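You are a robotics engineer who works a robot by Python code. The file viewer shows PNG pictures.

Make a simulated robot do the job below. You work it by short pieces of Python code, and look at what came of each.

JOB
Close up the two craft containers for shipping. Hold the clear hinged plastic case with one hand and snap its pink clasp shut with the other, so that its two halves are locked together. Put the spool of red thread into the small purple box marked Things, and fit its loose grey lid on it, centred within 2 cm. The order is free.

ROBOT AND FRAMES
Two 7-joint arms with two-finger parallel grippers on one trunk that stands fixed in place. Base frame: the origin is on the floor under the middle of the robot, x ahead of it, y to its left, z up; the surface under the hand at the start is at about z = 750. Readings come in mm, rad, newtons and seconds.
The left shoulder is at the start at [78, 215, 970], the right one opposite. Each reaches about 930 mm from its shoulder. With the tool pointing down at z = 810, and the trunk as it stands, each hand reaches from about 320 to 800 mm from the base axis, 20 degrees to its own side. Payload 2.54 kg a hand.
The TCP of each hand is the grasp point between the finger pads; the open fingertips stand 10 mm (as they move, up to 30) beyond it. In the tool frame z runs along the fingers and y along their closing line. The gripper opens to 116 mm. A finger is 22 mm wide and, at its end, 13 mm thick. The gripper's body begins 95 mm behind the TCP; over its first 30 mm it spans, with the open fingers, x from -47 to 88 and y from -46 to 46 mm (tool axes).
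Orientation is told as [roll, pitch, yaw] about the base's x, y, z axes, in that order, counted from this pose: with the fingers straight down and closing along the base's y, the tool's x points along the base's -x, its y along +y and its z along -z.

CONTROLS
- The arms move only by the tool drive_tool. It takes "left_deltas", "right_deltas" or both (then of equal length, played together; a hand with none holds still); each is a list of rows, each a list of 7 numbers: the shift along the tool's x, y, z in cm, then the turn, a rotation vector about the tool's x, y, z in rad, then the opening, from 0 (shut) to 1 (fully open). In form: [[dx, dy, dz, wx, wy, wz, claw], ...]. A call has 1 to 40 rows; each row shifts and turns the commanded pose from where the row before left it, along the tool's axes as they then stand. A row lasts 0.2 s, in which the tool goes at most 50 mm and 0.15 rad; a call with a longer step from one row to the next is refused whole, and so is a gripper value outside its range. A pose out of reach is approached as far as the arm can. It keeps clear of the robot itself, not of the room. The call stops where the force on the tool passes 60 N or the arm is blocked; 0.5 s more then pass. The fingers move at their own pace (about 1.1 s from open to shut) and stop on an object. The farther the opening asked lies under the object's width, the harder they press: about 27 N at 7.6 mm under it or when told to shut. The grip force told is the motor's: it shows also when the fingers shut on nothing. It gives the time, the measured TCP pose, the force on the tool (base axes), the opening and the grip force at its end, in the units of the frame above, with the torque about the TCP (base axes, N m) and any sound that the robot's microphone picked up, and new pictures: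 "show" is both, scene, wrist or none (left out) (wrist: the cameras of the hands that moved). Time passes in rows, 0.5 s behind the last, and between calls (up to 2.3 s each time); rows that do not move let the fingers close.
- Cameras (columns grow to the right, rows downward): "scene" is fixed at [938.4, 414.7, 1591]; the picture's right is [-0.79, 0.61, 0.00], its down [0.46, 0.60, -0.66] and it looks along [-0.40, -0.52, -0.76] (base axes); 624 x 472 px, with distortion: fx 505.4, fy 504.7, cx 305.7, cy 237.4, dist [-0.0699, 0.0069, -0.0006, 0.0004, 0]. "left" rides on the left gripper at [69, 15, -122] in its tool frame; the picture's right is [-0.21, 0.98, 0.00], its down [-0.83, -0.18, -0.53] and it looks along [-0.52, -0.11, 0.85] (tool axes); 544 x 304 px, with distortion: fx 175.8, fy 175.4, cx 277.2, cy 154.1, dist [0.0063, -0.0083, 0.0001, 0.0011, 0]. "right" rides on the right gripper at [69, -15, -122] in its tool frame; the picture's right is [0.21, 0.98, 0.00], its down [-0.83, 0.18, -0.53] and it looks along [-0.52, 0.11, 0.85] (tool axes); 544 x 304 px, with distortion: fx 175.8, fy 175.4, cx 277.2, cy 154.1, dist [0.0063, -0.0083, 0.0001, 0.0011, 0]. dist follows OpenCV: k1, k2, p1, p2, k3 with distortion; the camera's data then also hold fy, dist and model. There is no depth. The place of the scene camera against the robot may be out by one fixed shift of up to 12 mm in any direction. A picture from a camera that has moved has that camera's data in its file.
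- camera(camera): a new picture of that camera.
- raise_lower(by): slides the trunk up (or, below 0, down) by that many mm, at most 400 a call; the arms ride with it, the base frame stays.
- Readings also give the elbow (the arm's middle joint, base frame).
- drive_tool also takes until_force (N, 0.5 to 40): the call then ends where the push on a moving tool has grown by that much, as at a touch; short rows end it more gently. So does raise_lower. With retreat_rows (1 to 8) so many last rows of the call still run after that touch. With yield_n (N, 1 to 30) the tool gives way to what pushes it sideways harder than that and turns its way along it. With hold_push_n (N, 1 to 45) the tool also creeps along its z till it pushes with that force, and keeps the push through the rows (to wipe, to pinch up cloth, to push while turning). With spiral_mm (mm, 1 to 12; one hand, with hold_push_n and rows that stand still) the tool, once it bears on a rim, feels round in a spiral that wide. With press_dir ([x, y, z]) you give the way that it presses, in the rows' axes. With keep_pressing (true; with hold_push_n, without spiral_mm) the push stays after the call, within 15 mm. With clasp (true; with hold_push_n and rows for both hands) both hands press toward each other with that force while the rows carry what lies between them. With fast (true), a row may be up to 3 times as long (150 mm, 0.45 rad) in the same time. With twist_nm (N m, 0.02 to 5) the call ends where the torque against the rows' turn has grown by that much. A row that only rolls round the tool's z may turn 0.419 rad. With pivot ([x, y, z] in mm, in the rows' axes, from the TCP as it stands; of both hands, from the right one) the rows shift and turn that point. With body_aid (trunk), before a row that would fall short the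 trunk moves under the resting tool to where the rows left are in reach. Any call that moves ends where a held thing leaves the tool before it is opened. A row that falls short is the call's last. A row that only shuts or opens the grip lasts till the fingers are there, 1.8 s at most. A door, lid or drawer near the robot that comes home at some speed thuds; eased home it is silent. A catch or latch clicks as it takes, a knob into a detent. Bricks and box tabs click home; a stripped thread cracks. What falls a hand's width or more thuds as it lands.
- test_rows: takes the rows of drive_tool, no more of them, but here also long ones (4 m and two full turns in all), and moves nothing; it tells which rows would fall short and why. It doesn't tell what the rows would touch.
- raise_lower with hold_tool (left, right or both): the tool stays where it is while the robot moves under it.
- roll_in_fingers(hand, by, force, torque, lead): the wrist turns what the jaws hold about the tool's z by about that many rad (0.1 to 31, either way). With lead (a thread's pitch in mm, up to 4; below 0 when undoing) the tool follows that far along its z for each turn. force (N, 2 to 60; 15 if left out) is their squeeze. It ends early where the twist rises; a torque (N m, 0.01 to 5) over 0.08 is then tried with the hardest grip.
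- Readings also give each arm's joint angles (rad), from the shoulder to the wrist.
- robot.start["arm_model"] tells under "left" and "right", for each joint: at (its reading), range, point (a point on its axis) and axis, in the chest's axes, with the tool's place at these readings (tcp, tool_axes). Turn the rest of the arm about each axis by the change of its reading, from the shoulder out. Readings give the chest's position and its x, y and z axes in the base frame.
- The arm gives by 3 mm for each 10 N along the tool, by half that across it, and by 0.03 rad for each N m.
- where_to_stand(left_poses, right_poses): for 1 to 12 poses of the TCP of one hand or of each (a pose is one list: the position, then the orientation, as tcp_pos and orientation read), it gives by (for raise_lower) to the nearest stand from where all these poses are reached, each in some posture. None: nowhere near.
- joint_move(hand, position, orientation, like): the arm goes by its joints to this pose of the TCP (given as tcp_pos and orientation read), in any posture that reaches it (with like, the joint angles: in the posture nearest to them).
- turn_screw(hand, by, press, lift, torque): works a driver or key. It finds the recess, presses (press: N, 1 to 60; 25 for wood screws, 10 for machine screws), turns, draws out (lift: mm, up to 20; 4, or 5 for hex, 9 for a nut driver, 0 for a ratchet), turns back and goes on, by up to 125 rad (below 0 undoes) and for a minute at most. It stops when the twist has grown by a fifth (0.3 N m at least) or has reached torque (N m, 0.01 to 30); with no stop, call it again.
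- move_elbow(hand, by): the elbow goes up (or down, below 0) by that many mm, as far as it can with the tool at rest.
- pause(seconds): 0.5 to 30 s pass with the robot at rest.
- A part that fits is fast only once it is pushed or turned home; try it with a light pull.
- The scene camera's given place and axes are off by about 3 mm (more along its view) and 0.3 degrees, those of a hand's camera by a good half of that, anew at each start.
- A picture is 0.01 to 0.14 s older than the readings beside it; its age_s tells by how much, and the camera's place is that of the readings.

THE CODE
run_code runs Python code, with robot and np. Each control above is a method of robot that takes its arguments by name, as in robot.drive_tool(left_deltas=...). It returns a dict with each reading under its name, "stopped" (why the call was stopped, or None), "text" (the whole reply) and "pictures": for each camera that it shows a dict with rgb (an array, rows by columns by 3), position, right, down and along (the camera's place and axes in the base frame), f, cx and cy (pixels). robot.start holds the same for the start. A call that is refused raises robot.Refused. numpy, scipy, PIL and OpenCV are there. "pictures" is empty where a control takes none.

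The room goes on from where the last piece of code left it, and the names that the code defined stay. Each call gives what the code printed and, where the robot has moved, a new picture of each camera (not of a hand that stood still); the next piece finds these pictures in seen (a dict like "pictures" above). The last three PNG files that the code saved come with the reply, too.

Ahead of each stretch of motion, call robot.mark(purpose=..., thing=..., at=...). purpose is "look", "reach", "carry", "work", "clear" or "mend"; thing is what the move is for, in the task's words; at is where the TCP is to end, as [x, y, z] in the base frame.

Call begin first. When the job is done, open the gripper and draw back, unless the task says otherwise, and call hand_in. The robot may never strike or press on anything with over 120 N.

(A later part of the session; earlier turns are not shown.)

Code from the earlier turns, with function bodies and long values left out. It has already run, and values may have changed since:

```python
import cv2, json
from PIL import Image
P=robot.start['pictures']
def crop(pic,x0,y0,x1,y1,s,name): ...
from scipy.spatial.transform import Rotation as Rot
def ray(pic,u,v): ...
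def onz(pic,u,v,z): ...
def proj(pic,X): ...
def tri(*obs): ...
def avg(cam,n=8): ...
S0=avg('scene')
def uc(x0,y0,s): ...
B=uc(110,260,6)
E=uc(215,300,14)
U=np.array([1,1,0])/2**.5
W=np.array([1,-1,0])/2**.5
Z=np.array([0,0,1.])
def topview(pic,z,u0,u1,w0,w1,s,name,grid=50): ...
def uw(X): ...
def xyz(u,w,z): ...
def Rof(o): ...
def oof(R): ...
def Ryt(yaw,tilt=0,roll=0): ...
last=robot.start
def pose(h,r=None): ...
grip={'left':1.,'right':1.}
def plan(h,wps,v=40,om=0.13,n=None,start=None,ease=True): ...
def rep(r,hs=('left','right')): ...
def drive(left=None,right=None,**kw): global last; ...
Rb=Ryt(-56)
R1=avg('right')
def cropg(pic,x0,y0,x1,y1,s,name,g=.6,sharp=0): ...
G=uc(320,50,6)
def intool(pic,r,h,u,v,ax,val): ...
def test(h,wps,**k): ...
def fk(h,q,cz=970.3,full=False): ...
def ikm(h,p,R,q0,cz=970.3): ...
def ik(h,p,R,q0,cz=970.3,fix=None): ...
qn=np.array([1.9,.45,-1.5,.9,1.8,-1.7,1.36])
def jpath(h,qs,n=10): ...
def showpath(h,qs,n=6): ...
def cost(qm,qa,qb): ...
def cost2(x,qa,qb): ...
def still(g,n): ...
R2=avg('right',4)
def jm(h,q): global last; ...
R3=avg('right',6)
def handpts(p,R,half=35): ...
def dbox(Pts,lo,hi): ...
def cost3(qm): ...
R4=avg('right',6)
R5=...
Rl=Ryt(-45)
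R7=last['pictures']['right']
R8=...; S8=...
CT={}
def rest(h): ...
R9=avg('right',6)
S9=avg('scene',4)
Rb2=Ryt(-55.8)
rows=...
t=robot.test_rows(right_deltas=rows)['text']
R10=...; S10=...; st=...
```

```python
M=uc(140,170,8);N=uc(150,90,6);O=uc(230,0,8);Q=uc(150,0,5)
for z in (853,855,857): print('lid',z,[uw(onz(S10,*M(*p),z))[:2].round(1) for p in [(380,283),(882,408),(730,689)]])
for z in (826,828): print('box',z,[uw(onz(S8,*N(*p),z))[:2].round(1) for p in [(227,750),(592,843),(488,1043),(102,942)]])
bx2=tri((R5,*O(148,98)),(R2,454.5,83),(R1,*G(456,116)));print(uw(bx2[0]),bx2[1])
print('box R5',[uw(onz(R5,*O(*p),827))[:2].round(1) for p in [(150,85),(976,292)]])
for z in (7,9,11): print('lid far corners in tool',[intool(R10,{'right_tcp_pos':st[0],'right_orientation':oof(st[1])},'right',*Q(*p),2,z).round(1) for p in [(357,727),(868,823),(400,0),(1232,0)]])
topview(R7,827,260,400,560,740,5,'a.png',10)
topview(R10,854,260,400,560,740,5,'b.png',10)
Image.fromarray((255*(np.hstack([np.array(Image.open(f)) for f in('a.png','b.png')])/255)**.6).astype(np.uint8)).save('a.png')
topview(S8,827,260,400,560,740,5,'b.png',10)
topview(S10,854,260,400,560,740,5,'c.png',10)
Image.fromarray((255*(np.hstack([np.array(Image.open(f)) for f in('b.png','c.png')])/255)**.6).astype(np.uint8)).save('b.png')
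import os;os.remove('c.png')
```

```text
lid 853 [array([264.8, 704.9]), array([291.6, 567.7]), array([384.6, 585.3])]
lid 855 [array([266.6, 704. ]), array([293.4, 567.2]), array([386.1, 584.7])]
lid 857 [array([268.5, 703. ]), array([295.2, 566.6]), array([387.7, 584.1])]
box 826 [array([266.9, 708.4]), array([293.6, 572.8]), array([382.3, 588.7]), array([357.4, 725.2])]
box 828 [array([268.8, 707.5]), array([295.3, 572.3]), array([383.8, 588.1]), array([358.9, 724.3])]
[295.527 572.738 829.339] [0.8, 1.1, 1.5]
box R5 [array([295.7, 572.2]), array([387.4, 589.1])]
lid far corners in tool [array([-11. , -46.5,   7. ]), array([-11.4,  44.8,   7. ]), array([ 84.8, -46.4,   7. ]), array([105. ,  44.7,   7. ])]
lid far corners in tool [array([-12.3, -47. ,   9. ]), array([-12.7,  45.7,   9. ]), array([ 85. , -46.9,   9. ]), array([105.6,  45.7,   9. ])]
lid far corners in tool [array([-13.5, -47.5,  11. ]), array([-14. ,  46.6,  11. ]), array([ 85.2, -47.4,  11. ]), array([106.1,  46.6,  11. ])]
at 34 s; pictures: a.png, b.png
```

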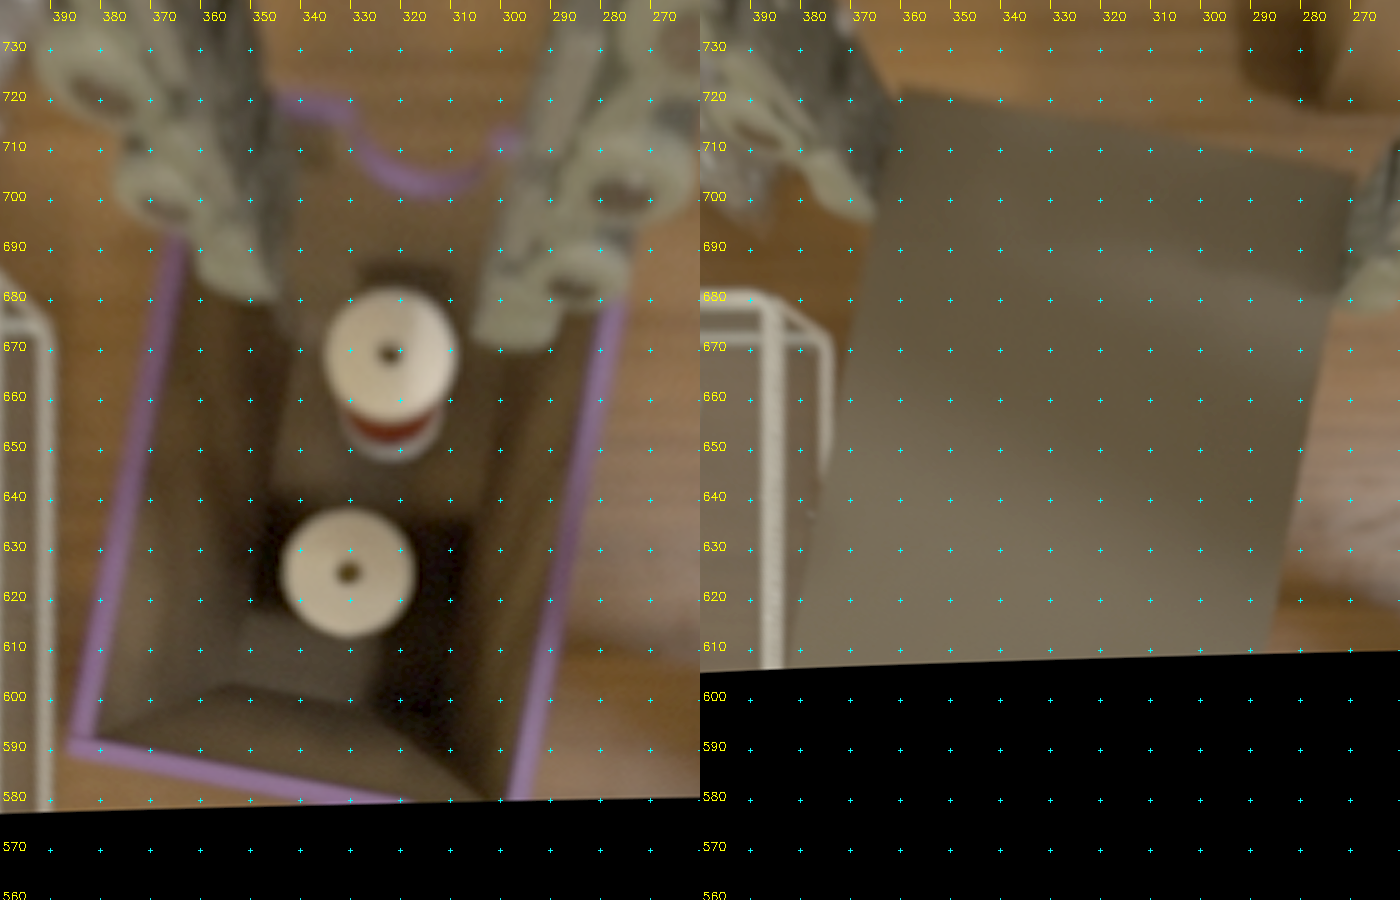

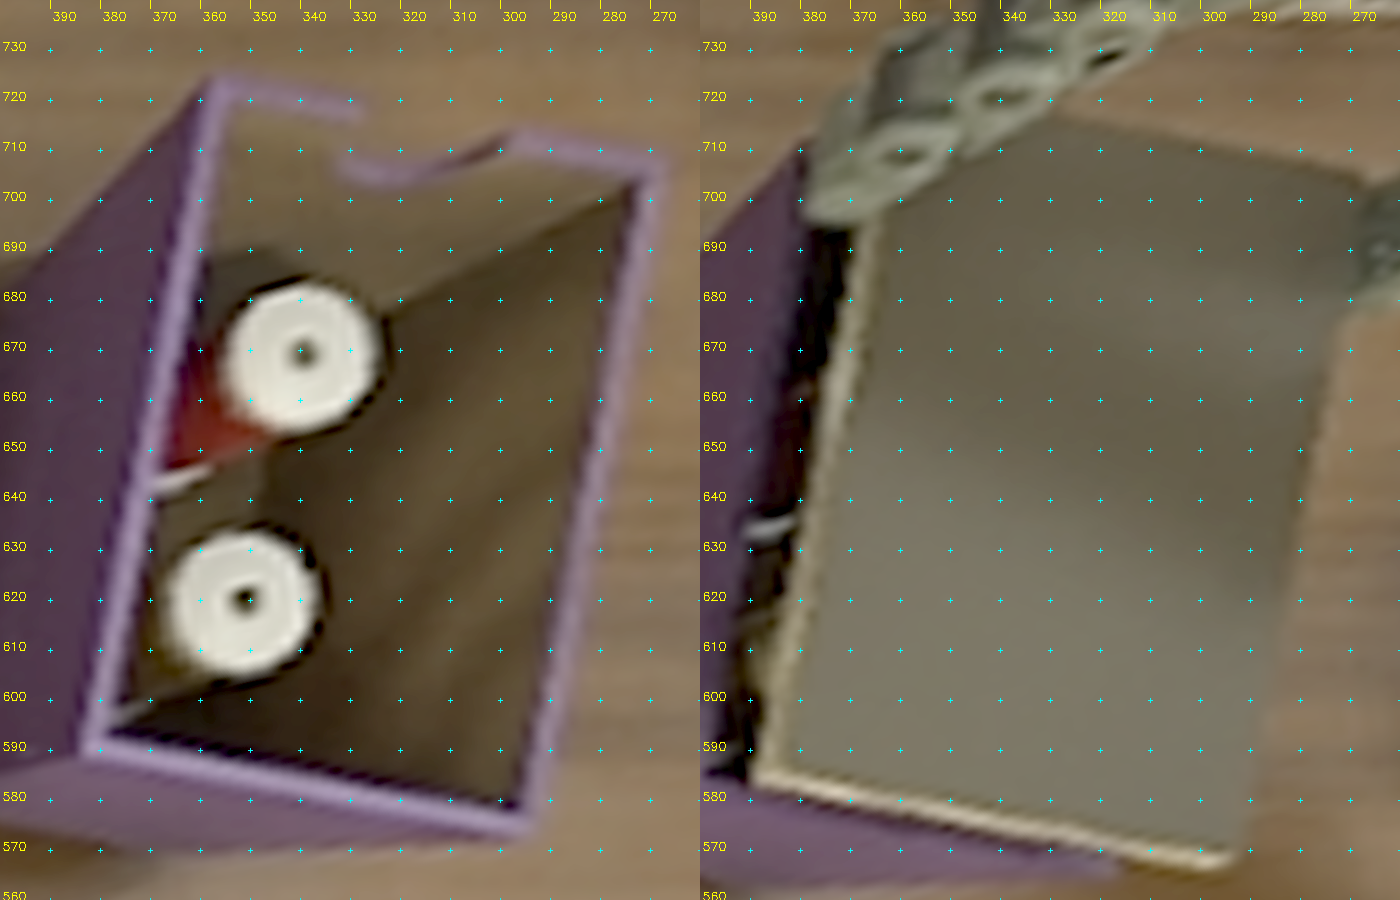

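```python
st=rest('right')
rows=plan('right',[(xyz(318.7,705.2,855),Rb2,.7),(xyz(318.7,705.2,835),Rb2,.7)],n=10,ease=False,start=st)
drive(right=rows,until_force=3)
st=rest('right');print(uw(st[0]),np.degrees(oof(st[1])))
R11=avg('right',4);S11=avg('scene',6);L11=avg('left',6)
cropg(R11,150,0,400,200,4,'a.png',.55,1);cropg(S11,150,190,270,290,9,'c.png',.7);cropg(L11,185,170,275,250,10,'b.png',.7,1)
```

```text
t 36.4 stopped: stopped in row 9 (right hand): the force on the tool changed by as much as was asked; the commanded pose now lies on the row's line, as far along as the tool got chest [49.6, -1.3, 969.4]
right uwz [318.7 703.4 843.3] rpy [  0.1   0.  -55.7] F(uwz) [0.2 0.4 0.3] M [-0.06, 0.03, -0.01] w 94.0 gf 26.7 elbow [396.4, -351.4, 1023.9]
  > right joints allow a turn about the tool's z of: [1.745, -4.189]
  > stopped in row 9 (right hand): the force on the tool changed by as much as was asked; the commanded pose now lies on the row's line, as far along as the tool got
[318.71  705.072 843.179] [  0.124   0.059 -55.686]
at 36 s; pictures: scene, right, a.png, c.png, b.png
```

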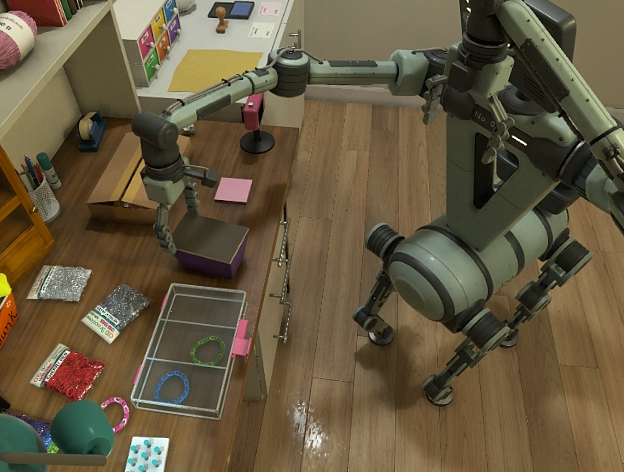

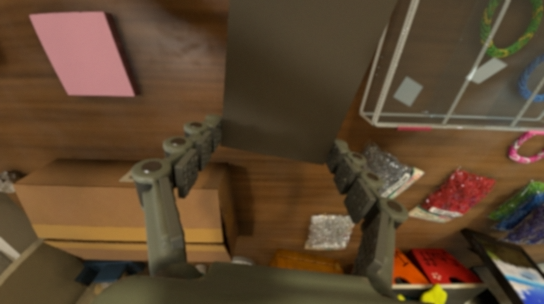

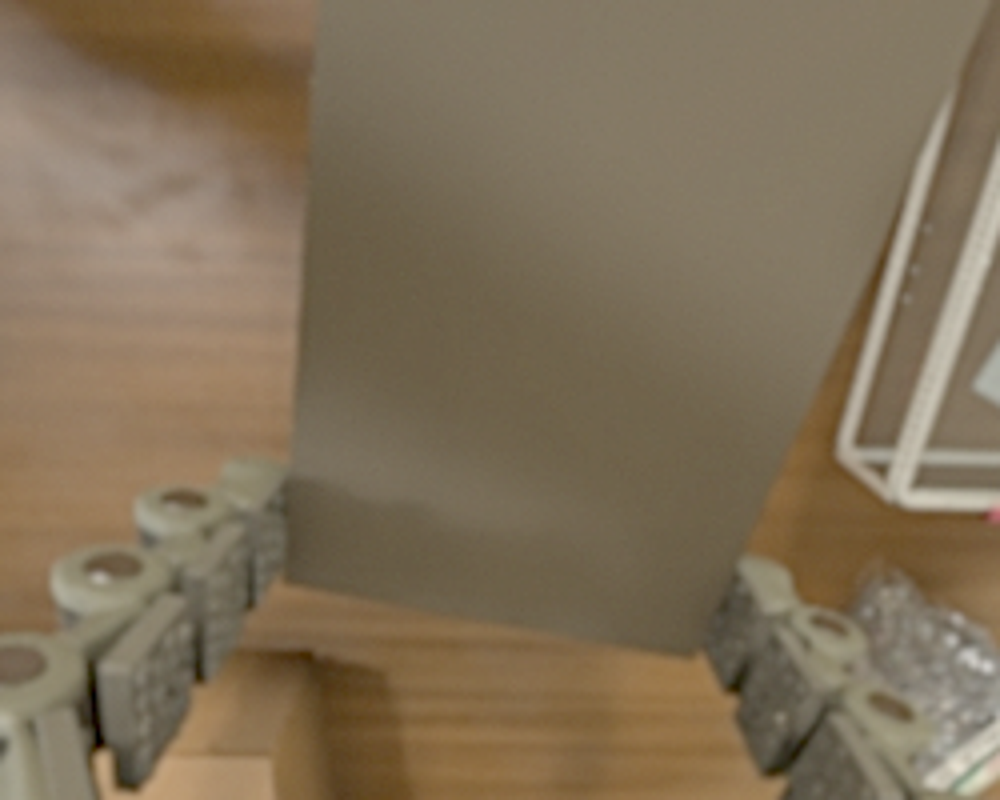

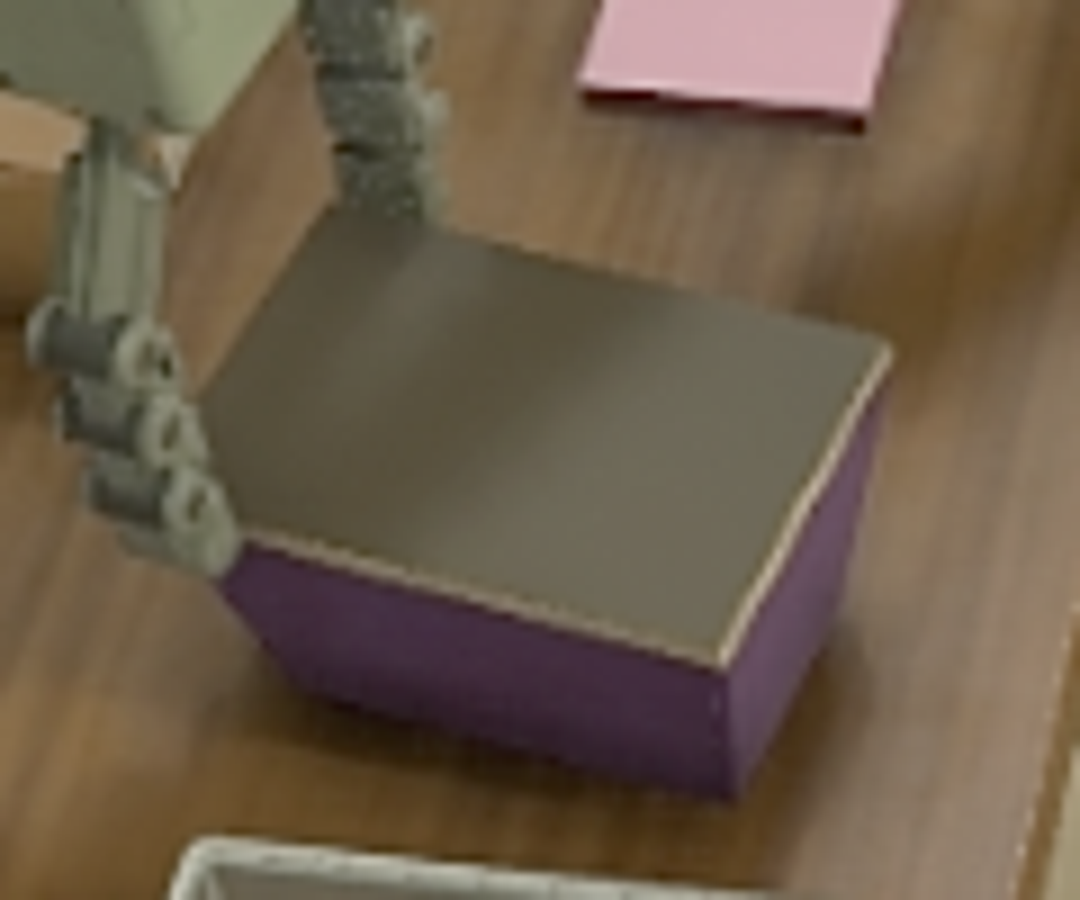

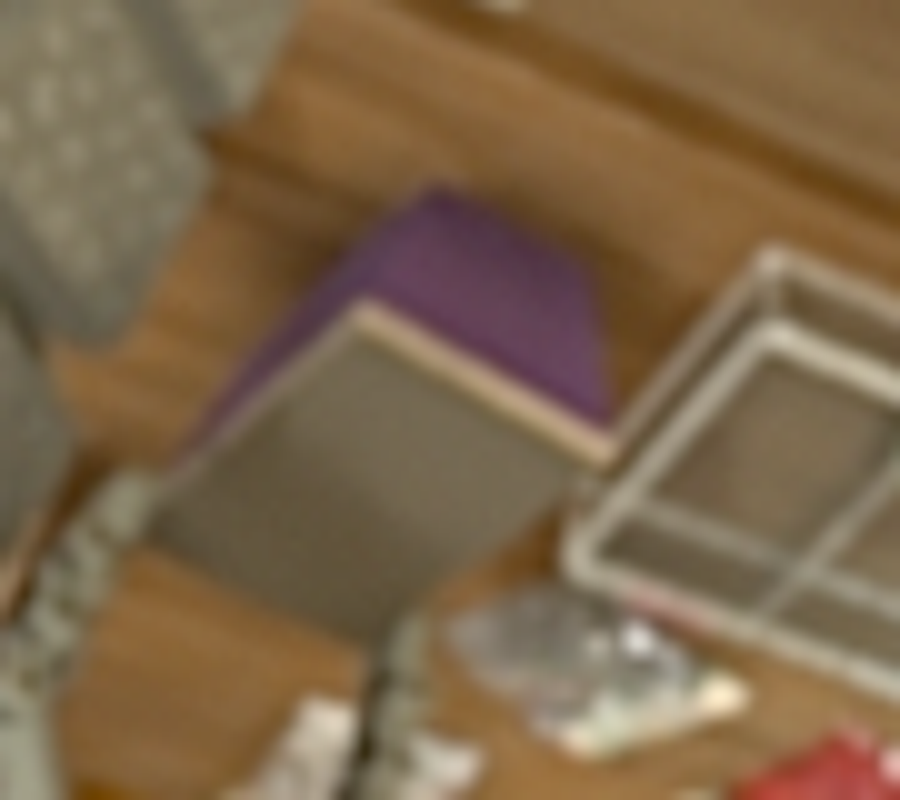

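```python
def rect(pic,z,u0,u1,w0,w1,s=1):
    uu,ww=np.meshgrid(np.arange(u0,u1,1/s),np.arange(w0,w1,1/s));X=uu[...,None]*U+ww[...,None]*W+z*Z
    p=proj(pic,X.reshape(-1,3)).reshape(*uu.shape,2).astype(np.float32)
    return cv2.remap(pic['rgb'].astype(np.float32),p[...,0],p[...,1],cv2.INTER_CUBIC)
a=np.radians(10.8);eb=np.array([np.cos(a),np.sin(a)]);el=np.array([-np.sin(a),np.cos(a)]);cb=np.array([328,648.])
def prof(pic,z,xs,ls,e1=eb,e2=el):
    out=[]
    for x_ in xs:
        X=np.array([xyz(*(cb+x_*e1+l*e2),z) for l in ls]);p=proj(pic,X).astype(np.float32)
        out.append(cv2.remap(pic['rgb'].astype(np.float32),p[None,:,0],p[None,:,1],cv2.INTER_CUBIC)[0].mean(0))
    return np.array(out)
xs=np.arange(20,56,1.)
print(np.c_[xs,prof(S8,828,xs,np.arange(-5,10,.5)).round(),prof(S10,828,xs,np.arange(-50,35,.5)).round(),prof(S11,828,xs,np.arange(-50,35,.5)).round()])
xs=np.arange(-80,-55,1.)
print(np.c_[xs,prof(S8,828,xs,np.arange(-30,30,.5),el,eb).round(),prof(S11,828,xs,np.arange(-30,30,.5),el,eb).round()])
xs=np.arange(64,86,1.)
print(np.c_[xs,rect(S0,762,64,86,585,605).mean(0).round(),rect(R8,762,64,86,695,715).mean(0).round()])
print('case bottom',uw(tri((R5,*O(875,995)),(S0,*B(395,207)))[0]),'top',uw(tri((R5,*O(942,1075)),(S0,*B(372,147)))[0]))
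print('rim',uw(tri((R5,*O(976,300)),(S8,*N(488,1043)))[0]))
```

```text
[[ 20. 119. 100.  84.  71.  66.  49.  70.  64.  48.]
 [ 21. 119.  98.  81.  71.  65.  49.  70.  64.  48.]
 [ 22. 119.  94.  78.  70.  64.  47.  70.  64.  48.]
 [ 23. 116.  88.  72.  69.  62.  44.  70.  64.  48.]
 [ 24. 109.  78.  63.  70.  63.  43.  70.  64.  48.]
 [ 25. 102.  68.  54.  77.  69.  47.  70.  64.  48.]
 [ 26.  98.  61.  48.  89.  81.  57.  70.  64.  48.]
 [ 27.  91.  52.  40. 101.  92.  68.  70.  64.  48.]
 [ 28.  82.  41.  30. 103.  94.  70.  70.  64.  48.]
 [ 29.  72.  29.  20.  91.  82.  60.  70.  64.  48.]
 [ 30.  65.  21.  13.  66.  58.  40.  70.  64.  48.]
 [ 31.  59.  15.   9.  38.  32.  18.  70.  64.  48.]
 [ 32.  56.  11.   6.  20.  14.   6.  70.  64.  48.]
 [ 33.  54.   9.   5.  13.   8.   3.  70.  64.  48.]
 [ 34.  52.   8.   5.  13.   8.   4.  70.  64.  48.]
 [ 35.  51.   8.   7.  14.   9.   5.  70.  64.  48.]
 [ 36.  48.   7.   8.  13.   8.   5.  70.  64.  48.]
 [ 37.  43.   4.   9.  12.   7.   5.  69.  63.  47.]
 [ 38.  41.   4.  13.  11.   5.   5.  68.  62.  45.]
 [ 39.  46.  12.  27.  13.   6.   8.  68.  61.  42.]
 [ 40.  63.  32.  53.  17.  10.  14.  70.  62.  43.]
 [ 41.  86.  58.  84.  23.  15.  22.  78.  69.  49.]
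 [ 42. 104.  78. 108.  28.  18.  27.  89.  78.  59.]
 [ 43. 104.  80. 111.  30.  19.  30.  95.  83.  66.]
 [ 44.  85.  64.  94.  32.  20.  32.  90.  77.  63.]
 [ 45.  61.  41.  68.  35.  22.  34.  72.  59.  50.]
 [ 46.  43.  25.  48.  37.  23.  36.  52.  38.  35.]
 [ 47.  36.  19.  37.  38.  23.  36.  38.  23.  26.]
 [ 48.  36.  19.  35.  38.  23.  35.  34.  19.  26.]
 [ 49.  38.  22.  36.  38.  22.  34.  36.  21.  31.]
 [ 50.  39.  23.  36.  38.  22.  34.  38.  23.  34.]
 [ 51.  39.  23.  36.  38.  22.  34.  39.  23.  36.]
 [ 52.  39.  23.  35.  38.  22.  34.  39.  23.  36.]
 [ 53.  39.  22.  35.  38.  22.  33.  38.  23.  36.]
 [ 54.  39.  22.  35.  38.  21.  33.  38.  22.  35.]
 [ 55.  39.  22.  35.  37.  21.  33.  38.  22.  35.]]
[[-80.  84.  63.  57.  82.  61.  55.]
 [-79.  83.  61.  58.  81.  59.  56.]
 [-78.  81.  59.  59.  79.  57.  57.]
 [-77.  79.  57.  60.  77.  55.  58.]
 [-76.  77.  55.  60.  75.  53.  59.]
 [-75.  75.  52.  61.  73.  51.  60.]
 [-74.  73.  50.  61.  72.  50.  62.]
 [-73.  70.  48.  61.  71.  49.  62.]
 [-72.  68.  45.  62.  70.  48.  61.]
 [-71.  65.  42.  63.  67.  45.  55.]
 [-70.  68.  46.  71.  66.  44.  49.]
 [-69.  83.  61.  90.  79.  58.  56.]
 [-68. 106.  85. 117. 112.  92.  82.]
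 [-67. 124. 104. 137. 144. 126. 108.]
 [-66. 120. 102. 132. 144. 129. 106.]
 [-65.  88.  73.  99. 116. 103.  79.]
 [-64.  46.  33.  51.  86.  76.  52.]
 [-63.  17.   6.  17.  74.  66.  45.]
 [-62.  10.   1.   5.  74.  67.  49.]
 [-61.  13.   6.   5.  76.  71.  54.]
 [-60.  17.  10.   6.  77.  72.  56.]
 [-59.  18.  11.   6.  77.  72.  56.]
 [-58.  18.  11.   5.  77.  72.  56.]
 [-57.  18.  12.   5.  77.  72.  56.]
 [-56.  19.  12.   5.  77.  72.  56.]]
[[64. 73. 70. 56. 34. 26. 14.]
 [65. 74. 70. 56. 34. 26. 15.]
 [66. 75. 70. 57. 35. 27. 15.]
 [67. 75. 71. 57. 35. 27. 15.]
 [68. 74. 69. 55. 35. 27. 15.]
 [69. 72. 67. 52. 35. 27. 16.]
 [70. 69. 63. 48. 36. 28. 16.]
 [71. 65. 58. 43. 36. 28. 16.]
 [72. 61. 54. 38. 36. 28. 16.]
 [73. 58. 50. 34. 37. 29. 17.]
 [74. 56. 47. 32. 37. 29. 17.]
 [75. 54. 44. 29. 36. 27. 15.]
 [76. 52. 41. 26. 33. 24. 12.]
 [77. 50. 39. 24. 29. 19.  8.]
 [78. 49. 37. 22. 27. 16.  5.]
 [79. 50. 37. 22. 27. 15.  4.]
 [80. 52. 39. 23. 28. 15.  4.]
 [81. 55. 41. 26. 30. 16.  5.]
 [82. 58. 44. 28. 31. 17.  5.]
 [83. 61. 46. 29. 32. 18.  5.]
 [84. 63. 47. 30. 34. 19.  5.]
 [85. 66. 49. 31. 35. 20.  6.]]
case bottom [420.566 702.35  755.968] top [421.645 702.574 791.808]
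rim [385.934 588.684 830.421]
at 36 s; pictures: none, as the robot has not moved
```

```python
robot.mark(purpose='work',thing='loose grey lid',at=xyz(318.7,705,841).tolist())
drive(right=[[0,0,.1,0,0,0,.7]]*3)
st=rest('right');print(uw(st[0]),np.degrees(oof(st[1])))
S12=avg('scene',6);xs=np.arange(38,52,1.)
print(np.c_[xs,prof(S12,828,xs,np.arange(-60,-20,.5)).round(),prof(S12,828,xs,np.arange(0,35,.5)).round()])
cropg(S12,150,190,270,290,9,'c.png',.7)
```

```text
t 37.2 stopped: None chest [49.2, -1.1, 969.5]
right uwz [318.6 703.4 843.1] rpy [ -0.1   0.  -55.6] F(uwz) [ 0.6 -1.6  4.4] M [-0.11, 0.2, 0.0] w 94.0 gf 27.1 elbow [396.0, -353.3, 1025.2]
  > right joints allow a turn about the tool's z of: [1.745, -4.189]
[318.288 705.996 843.994] [ -0.113  -0.089 -55.691]
[[38. 77. 71. 54. 58. 51. 33.]
 [39. 77. 70. 52. 57. 50. 31.]
 [40. 78. 70. 51. 61. 53. 34.]
 [41. 82. 73. 53. 73. 64. 44.]
 [42. 89. 79. 59. 88. 78. 58.]
 [43. 94. 82. 64. 95. 84. 66.]
 [44. 88. 75. 61. 89. 78. 63.]
 [45. 71. 58. 48. 72. 60. 51.]
 [46. 51. 37. 33. 53. 39. 36.]
 [47. 38. 23. 25. 39. 25. 27.]
 [48. 34. 19. 26. 34. 20. 27.]
 [49. 35. 20. 30. 36. 21. 31.]
 [50. 37. 21. 33. 38. 23. 35.]
 [51. 37. 22. 34. 39. 24. 37.]]
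at 37 s; pictures: scene, c.png
```

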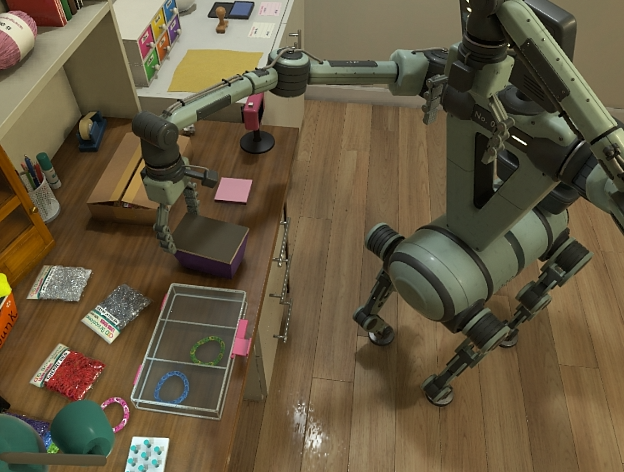

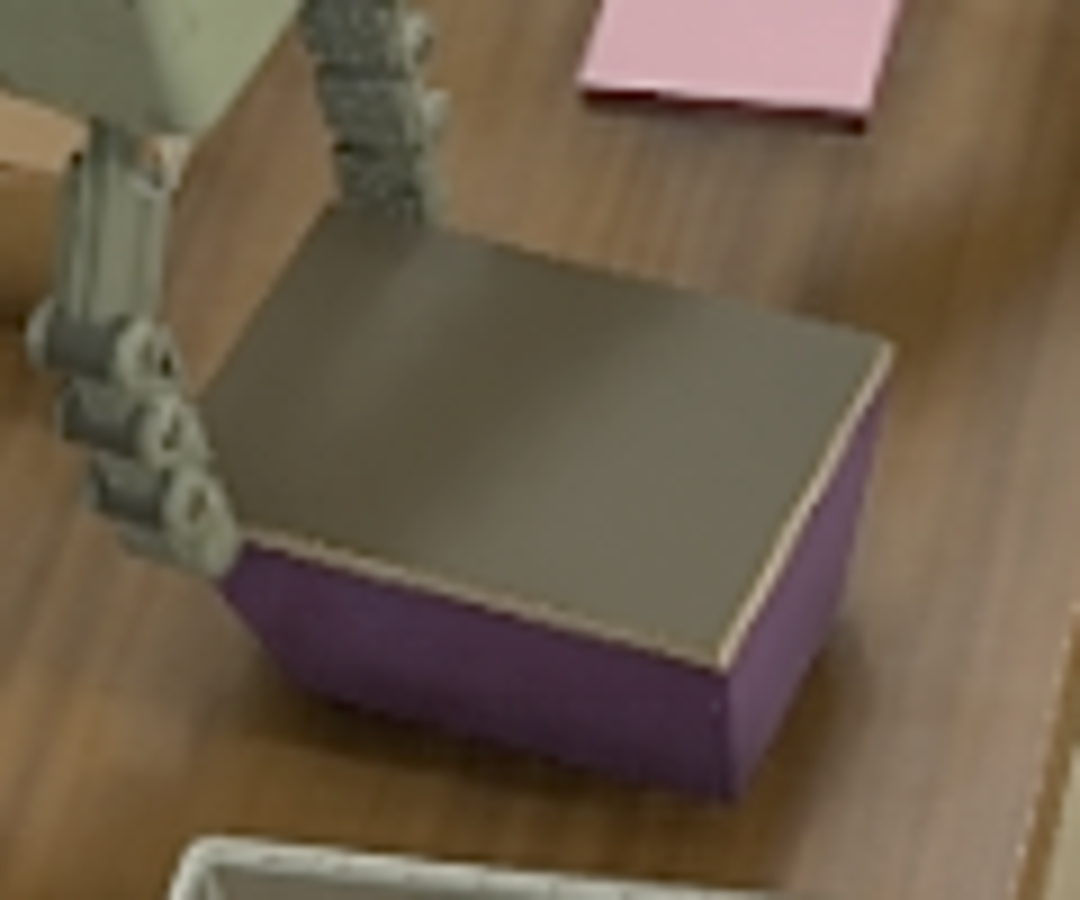

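```python
robot.mark(purpose='clear',thing='loose grey lid',at=xyz(319,703,875).tolist())
grip['right']=.93
drive(right=still(.93,1)+plan('right',[(xyz(319,703,875),Rb2,.93)],n=3))
S13=avg('scene',6);R13=avg('right',6);r13=last
print(np.c_[xs,prof(S13,828,xs,np.arange(-60,-20,.5)).round(),prof(S13,828,xs,np.arange(0,35,.5)).round()])
cropg(S13,150,190,270,290,9,'c.png',.7)
cropg(R3,365,8,415,48,20,'a.png',.8,1.5)
cropg(R4,335,5,380,40,20,'b.png',.8,1.5)
```

```text
t 39.2 stopped: None chest [49.5, -1.3, 969.4]
right uwz [318.1 704.8 872.2] rpy [  0.2   0.2 -55.6] F(uwz) [-0.6 -1.4  0.5] M [-0.01, 0.0, -0.05] w 108.0 gf 0.1 elbow [399.5, -344.7, 1038.7]
  > right joints allow a turn about the tool's z of: [1.745, -4.189]
[[38. 78. 72. 55. 57. 50. 32.]
 [39. 78. 71. 53. 56. 48. 30.]
 [40. 78. 70. 51. 60. 51. 31.]
 [41. 81. 71. 52. 71. 62. 41.]
 [42. 86. 76. 57. 85. 75. 54.]
 [43. 92. 80. 62. 94. 82. 64.]
 [44. 89. 76. 61. 90. 77. 62.]
 [45. 74. 60. 51. 74. 60. 50.]
 [46. 54. 40. 36. 55. 41. 36.]
 [47. 39. 24. 26. 40. 26. 27.]
 [48. 34. 18. 25. 35. 20. 26.]
 [49. 35. 19. 29. 36. 21. 30.]
 [50. 37. 21. 33. 38. 23. 34.]
 [51. 38. 21. 34. 39. 23. 35.]]
at 39 s; pictures: scene, right, c.png, a.png, b.png
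```

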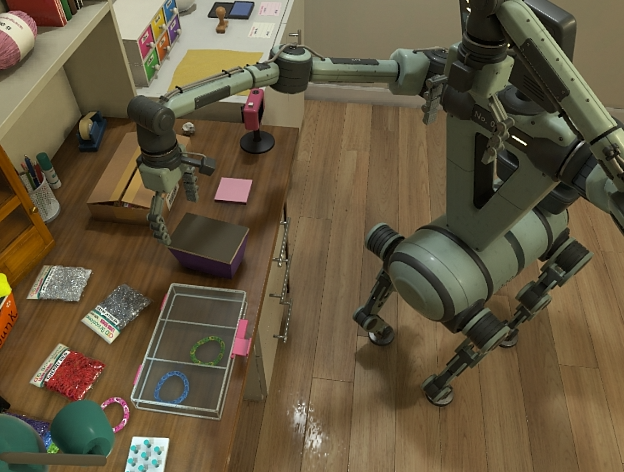

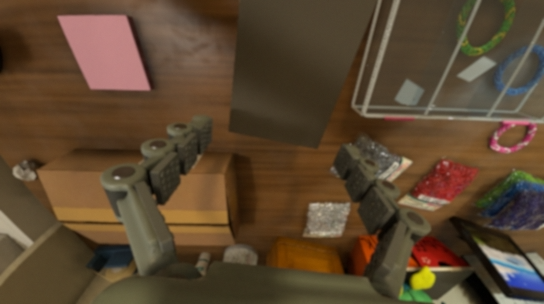

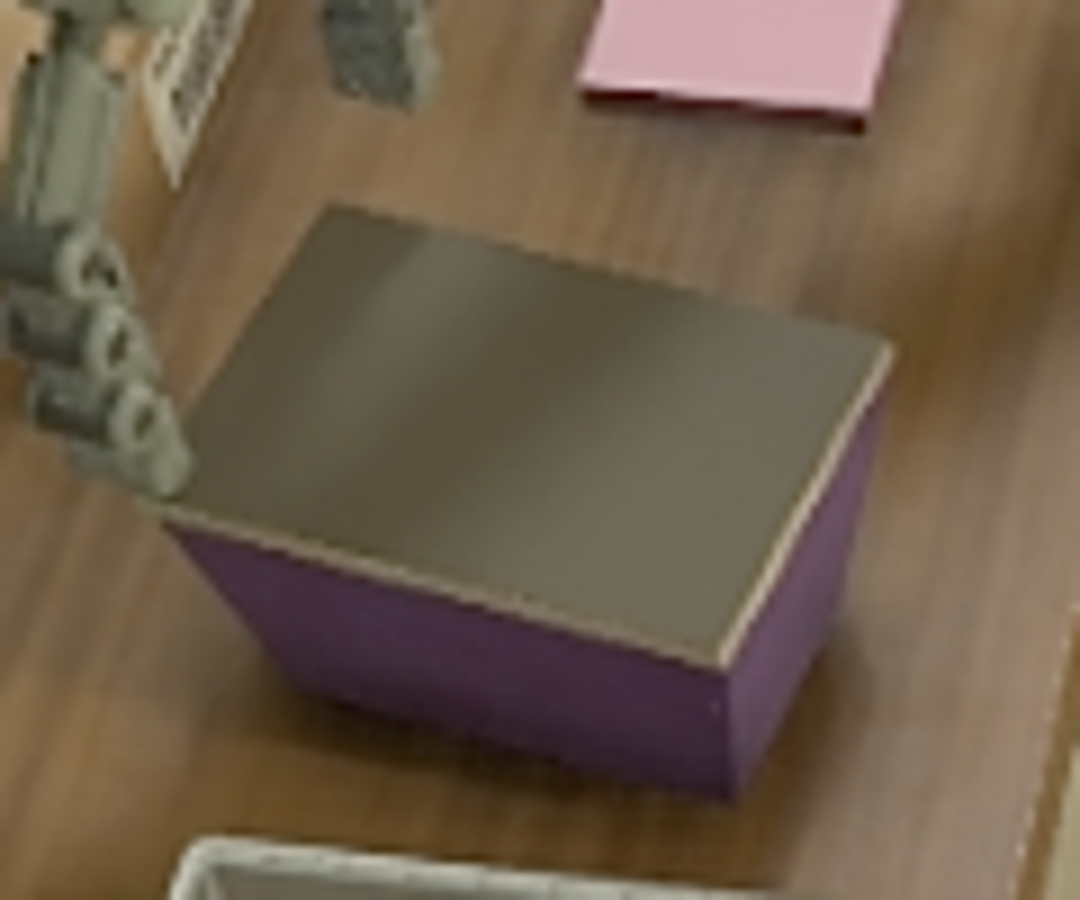

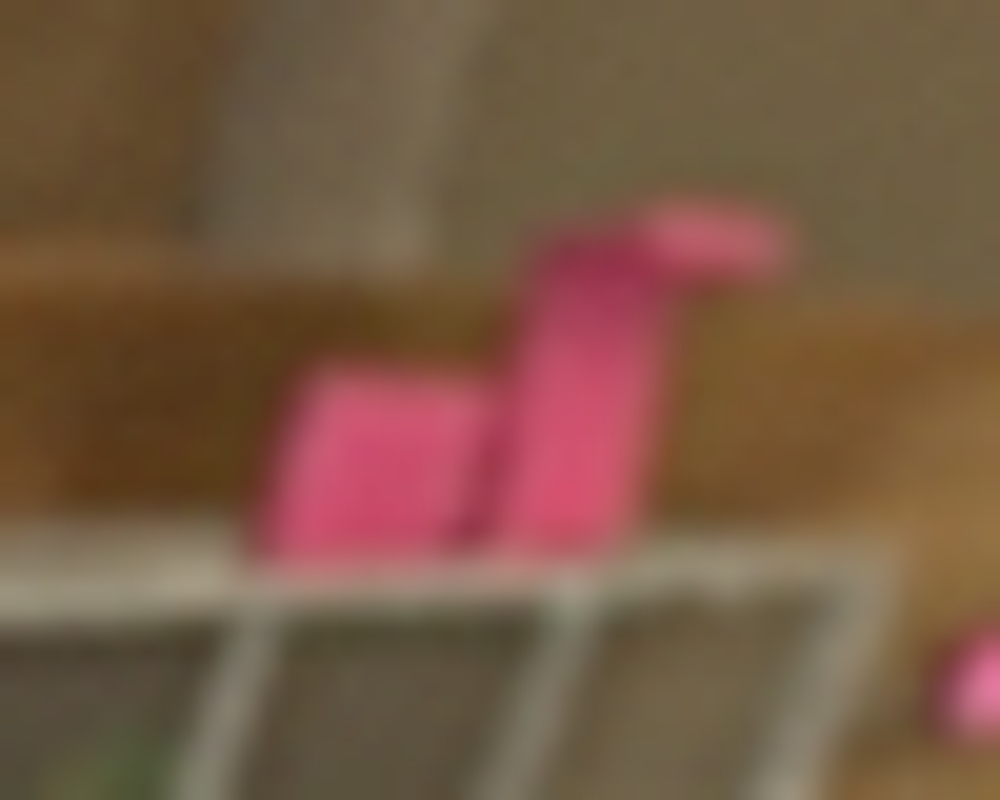

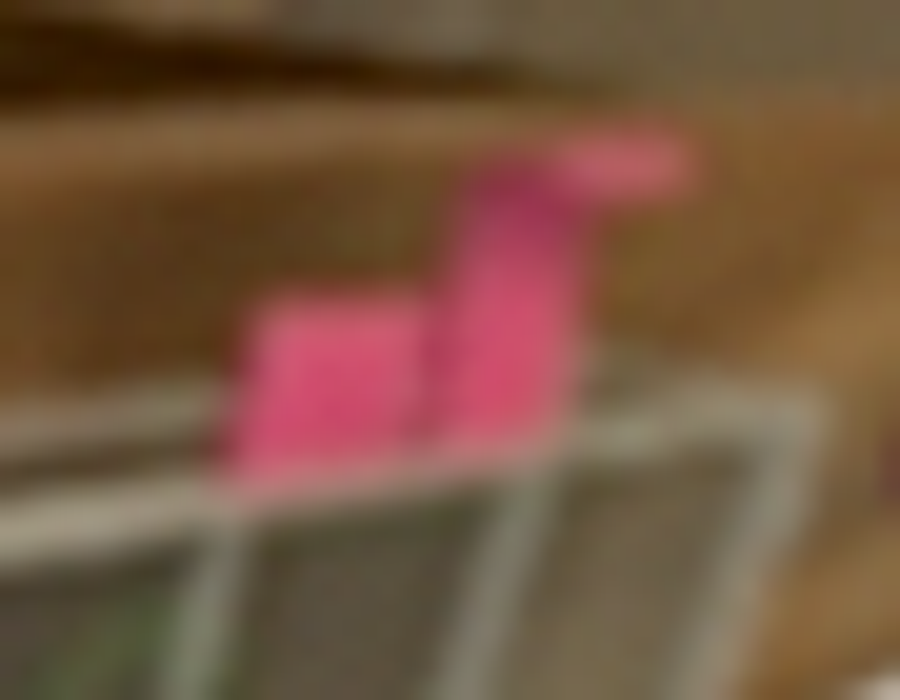

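```python
A3=uc(365,8,20);A4=uc(335,5,20)
for k,(s_,a3,a4) in {'tab out R':((463,280),(312,370),(252,295)),'tab in R':((350,270),(258,570),(225,500)),'lip top R':((503,532),(640,228),(555,165)),'lip top L':((452,757),(790,245),(692,172)),'flap in L':((245,742),(625,550),(555,440)),'flap in R':((295,528),(490,560),(432,465)),'flap out R':((478,560),(535,245),(465,170))}.items():
    X,e=tri((S0,*E(*s_)),(R3,*A3(*a3)),(R4,*A4(*a4)));print(k,uw(X).round(1),e)
Rh=Ryt(-12,27)
def tcp_from(pt,R,loc): return pt-R@np.array(loc,float)
ph=tcp_from(xyz(482,612,790),Rh,(10,0,27));print(uw(ph))
Rc=Ryt(-45,40)
pc=tcp_from(xyz(538,505,830),Rc,(0,0,30));print(uw(pc))
stR=rest('right');stL=rest('left')
rr=plan('right',[(xyz(370,672,892),Ryt(-42,10),.8),(ph+[0,0,48],Ryt(-16,25),.5),(ph+[0,0,22],Rh,.5)],n=16,start=stR)
ll=plan('left',[(xyz(470,370,960),Ryt(-32,28),.1),(pc,Rc,0)],n=16,start=stL)
for a_ in (rr,ll): a_=np.array(a_);print(np.linalg.norm(a_[:,:3],axis=1).max(),np.linalg.norm(a_[:,3:6],axis=1).max())
print(robot.test_rows(left_deltas=ll,right_deltas=rr)['text'])
print(ikm('right',ph,Rh,qn),ikm('left',pc,Rc,np.array(last['left_joint angles'])),ikm('left',tcp_from(xyz(538,550,765),Rc,(0,0,30)),Rc,np.array(last['left_joint angles'])))
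def roll_out(rows,st):
    p,R=st;o=[]
    for r in rows: p=p+R@np.array(r[:3])*10;R=R@Rot.from_rotvec(r[3:6]).as_matrix();o.append((p,R,r[6]))
    return o
BOX=((265,568,750),(390,728,834))
def allpts(p,R,g): return np.vstack([handpts(p,R,g*58+20),p+np.array([(x,s*(g*58+y),28) for x in(-11,11) for s in(-1,1) for y in (0,13)])@R.T])
print([round(dbox(allpts(*o),*BOX)) for o in roll_out(rr,stR)])
from scipy.spatial.distance import cdist
print([round(cdist(allpts(*a_),allpts(*b_)).min()) for a_,b_ in zip(roll_out(rr,stR),roll_out(ll,stL))])
```

```text
tab out R [479.6 537.6 788.9] [1.9, 1.6, 2.5]
tab in R [480.8 554.4 790.6] [0.1, 0.7, 0.8]
lip top R [521.3 524.3 798.8] [0.6, 0.7, 1.0]
lip top L [554.4 524.7 800.9] [0.1, 0.8, 0.8]
flap in L [553.3 552.1 796.2] [0.5, 1.2, 1.0]
flap in R [522.2 552.8 795.3] [0.7, 1.1, 0.9]
flap out R [520.6 527.  789.1] [2.2, 1.2, 1.8]
[480.177 609.192 818.597]
[538.    485.716 852.981]
2.3292303833753136 0.07181673365859807
3.543832537179708 0.09415787576606592
left hand would fall short: row 16 (row 16: joint 7 at its end (1 is at the shoulder); short by 9.0 mm and 0.017 rad; another posture of the arm reaches the last pose; with body_aid the robot looks for a place from which the rows are in reach)
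(array([ 1.75,  0.3 , -1.73,  1.11,  1.37, -1.31,  1.06]), np.float64(0.697), np.float64(0.0)) (array([ 1.66,  0.57, -1.53,  1.43, -1.57,  0.98, -3.05]), np.float64(-0.046), np.float64(0.0)) (array([ 1.59,  0.44, -1.62,  1.27, -1.57,  0.85, -3.09]), np.float64(-0.091), np.float64(0.0))
[13, 17, 21, 25, 28, 28, 27, 25, 23, 22, 32, 44, 50, 49, 44, 43]
[344, 327, 306, 283, 259, 232, 199, 165, 134, 105, 80, 63, 57, 50, 47, 47]
at 39 s; pictures: scene
```

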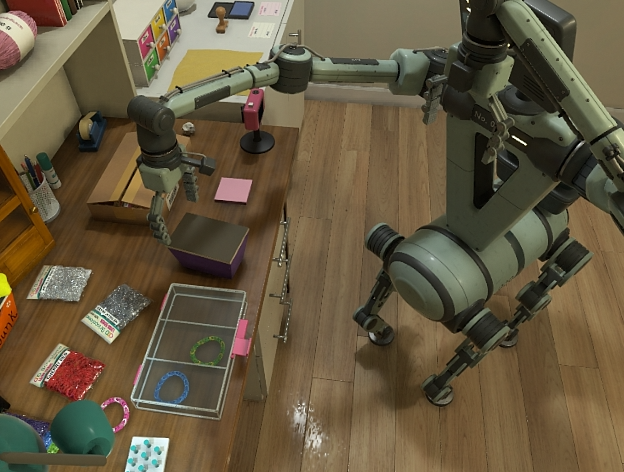

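```python
ql=np.array(last['left_joint angles'])
for yaw,tl,rl in [(-45,15,0),(-45,25,0),(-45,30,0),(-40,30,0),(-35,30,0),(-45,25,-10),(-45,25,10),(-40,25,-10)]:
    R_=Ryt(yaw,tl,rl)
    print(yaw,tl,rl,*ikm('left',tcp_from(xyz(538,505,830),R_,(0,0,30)),R_,ql),*ikm('left',tcp_from(xyz(538,548,765),R_,(0,0,30)),R_,ql))
```

```text
-45 15 0 [ 1.69  0.21 -1.42  0.91 -1.57  1.52 -3.23] -0.225 0.0 [ 1.62  0.06 -1.48  0.65 -1.57  1.41 -3.33] -0.329 0.0
-45 25 0 [ 1.66  0.38 -1.42  1.16 -1.57  1.33 -3.14] -0.135 0.0 [ 1.59  0.25 -1.5   0.98 -1.57  1.21 -3.2 ] -0.202 0.0
-45 30 0 [ 1.65  0.45 -1.44  1.26 -1.57  1.23 -3.1 ] -0.102 0.0 [ 1.59  0.33 -1.53  1.09 -1.57  1.1  -3.16] -0.159 0.0
-40 30 0 [ 1.7   0.45 -1.52  1.29 -1.57  1.19 -2.98] 0.026 0.0 [ 1.63  0.33 -1.61  1.13 -1.57  1.06 -3.02] -0.021 0.0
-35 30 0 [ 1.75  0.44 -1.6   1.32 -1.57  1.15 -2.85] 0.153 0.0 [ 1.68  0.32 -1.69  1.16 -1.57  1.03 -2.89] 0.116 0.0
-45 25 -10 [ 1.55  0.32 -1.18  0.99 -1.57  1.47 -3.32] -0.315 0.0 [ 1.5   0.19 -1.25  0.77 -1.56  1.35 -3.43] -0.424 0.0
-45 25 10 [ 1.83  0.37 -1.7   1.29 -1.57  1.2  -2.94] 0.059 0.0 [ 1.74  0.24 -1.79  1.12 -1.57  1.07 -2.97] 0.029 0.0
-40 25 -10 [ 1.56  0.35 -1.23  1.04 -1.57  1.43 -3.2 ] -0.194 0.0 [ 1.51  0.22 -1.3   0.84 -1.57  1.31 -3.29] -0.291 0.0
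at 39 s; pictures: none, as the robot has not moved
```

```python
Rh=Ryt(-8,25);Rc=Ryt(-37,40)
ph=tcp_from(xyz(474,622,790),Rh,(10,0,27));pc=tcp_from(xyz(538,510,825),Rc,(0,0,30))
print(ikm('right',ph,Rh,qn),ikm('left',tcp_from(xyz(538,555,762),Rc,(0,0,30)),Rc,ql))
rr=plan('right',[(xyz(370,675,895),Ryt(-40,10),.8),(ph+[0,0,52],Ryt(-13,23),.5),(ph+[0,0,20],Rh,.5)],n=14,start=stR)
ll=plan('left',[(xyz(470,370,960),Ryt(-26,28),.1),(pc,Rc,0)],n=14,start=stL)
t=robot.test_rows(left_deltas=ll,right_deltas=rr)['text'];print(t)
c1=[round(dbox(allpts(*o),*BOX)) for o in roll_out(rr,stR)];c2=[round(cdist(allpts(*a_),allpts(*b_)).min()) for a_,b_ in zip(roll_out(rr,stR),roll_out(ll,stL))]
print(c1,c2,dbox(allpts(ph,Rh,.5),*BOX),cdist(allpts(ph,Rh,.5),allpts(tcp_from(xyz(538,545,780),Rc,(0,0,30)),Rc,0)).min())
if t.startswith('every') and min(c2)>35 and min(c1)>10:
    robot.mark(purpose='reach',thing='clear hinged plastic case',at=ph.tolist())
    drive(left=ll,right=rr);print(last['left_joint angles'])
    R14=avg('right',8);L14=avg('left',8);S14=avg('scene',4)
    def around(pic,X,rad,s,name,g=.7,sh=1):
        u_,v_=proj(pic,X)[0].round().astype(int);h_,w_=pic['rgb'].shape[:2]
        x0,y0=max(0,u_-rad),max(0,v_-rad);cropg(pic,x0,y0,min(w_,u_+rad),min(h_,v_+rad),s,name,g,sh);return uc(x0,y0,s)
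    CL=xyz(530,545,780)
    aL=around(L14,CL,45,12,'a.png');aR=around(R14,CL,45,12,'b.png');around(L14,xyz(350,600,810),55,10,'c.png')
```

```text
(array([ 1.77,  0.32, -1.75,  1.08,  1.44, -1.29,  0.94]), np.float64(0.722), np.float64(0.0)) (array([ 1.74,  0.4 , -1.86,  1.31, -1.57,  0.72, -2.81]), np.float64(0.192), np.float64(0.0))
every row is in reach
[14, 19, 24, 29, 31, 31, 29, 26, 24, 35, 44, 46, 38, 36] [342, 321, 298, 272, 243, 207, 172, 139, 109, 85, 71, 63, 59, 58] 30.062598510743875 36.003709993261104
t 42.7 stopped: None chest [49.7, -1.3, 969.8]
left uwz [533.1 492.9 848.7] rpy [ -0.1 -40.  -37.2] F(uwz) [0.1 0.2 0.1] M [0.0, 0.0, -0.01] w 0.3 gf 22.4 elbow [385.7, 376.8, 1000.7]
right uwz [474.4 619.2 838.7] rpy [  0.1 -24.8  -8. ] F(uwz) [-0.6  0.7 -0.2] M [0.05, -0.05, 0.01] w 57.6 gf 0.0 elbow [410.7, -304.6, 1022.4]
  > left joints allow a turn about the tool's z of: [0.175, -5.934]
  > right joints allow a turn about the tool's z of: [2.094, -3.84]
[1.672, 0.545, -1.553, 1.47, -1.705, 0.981, -2.806]
at 43 s; pictures: scene, right, left, a.png, b.png, c.png
```

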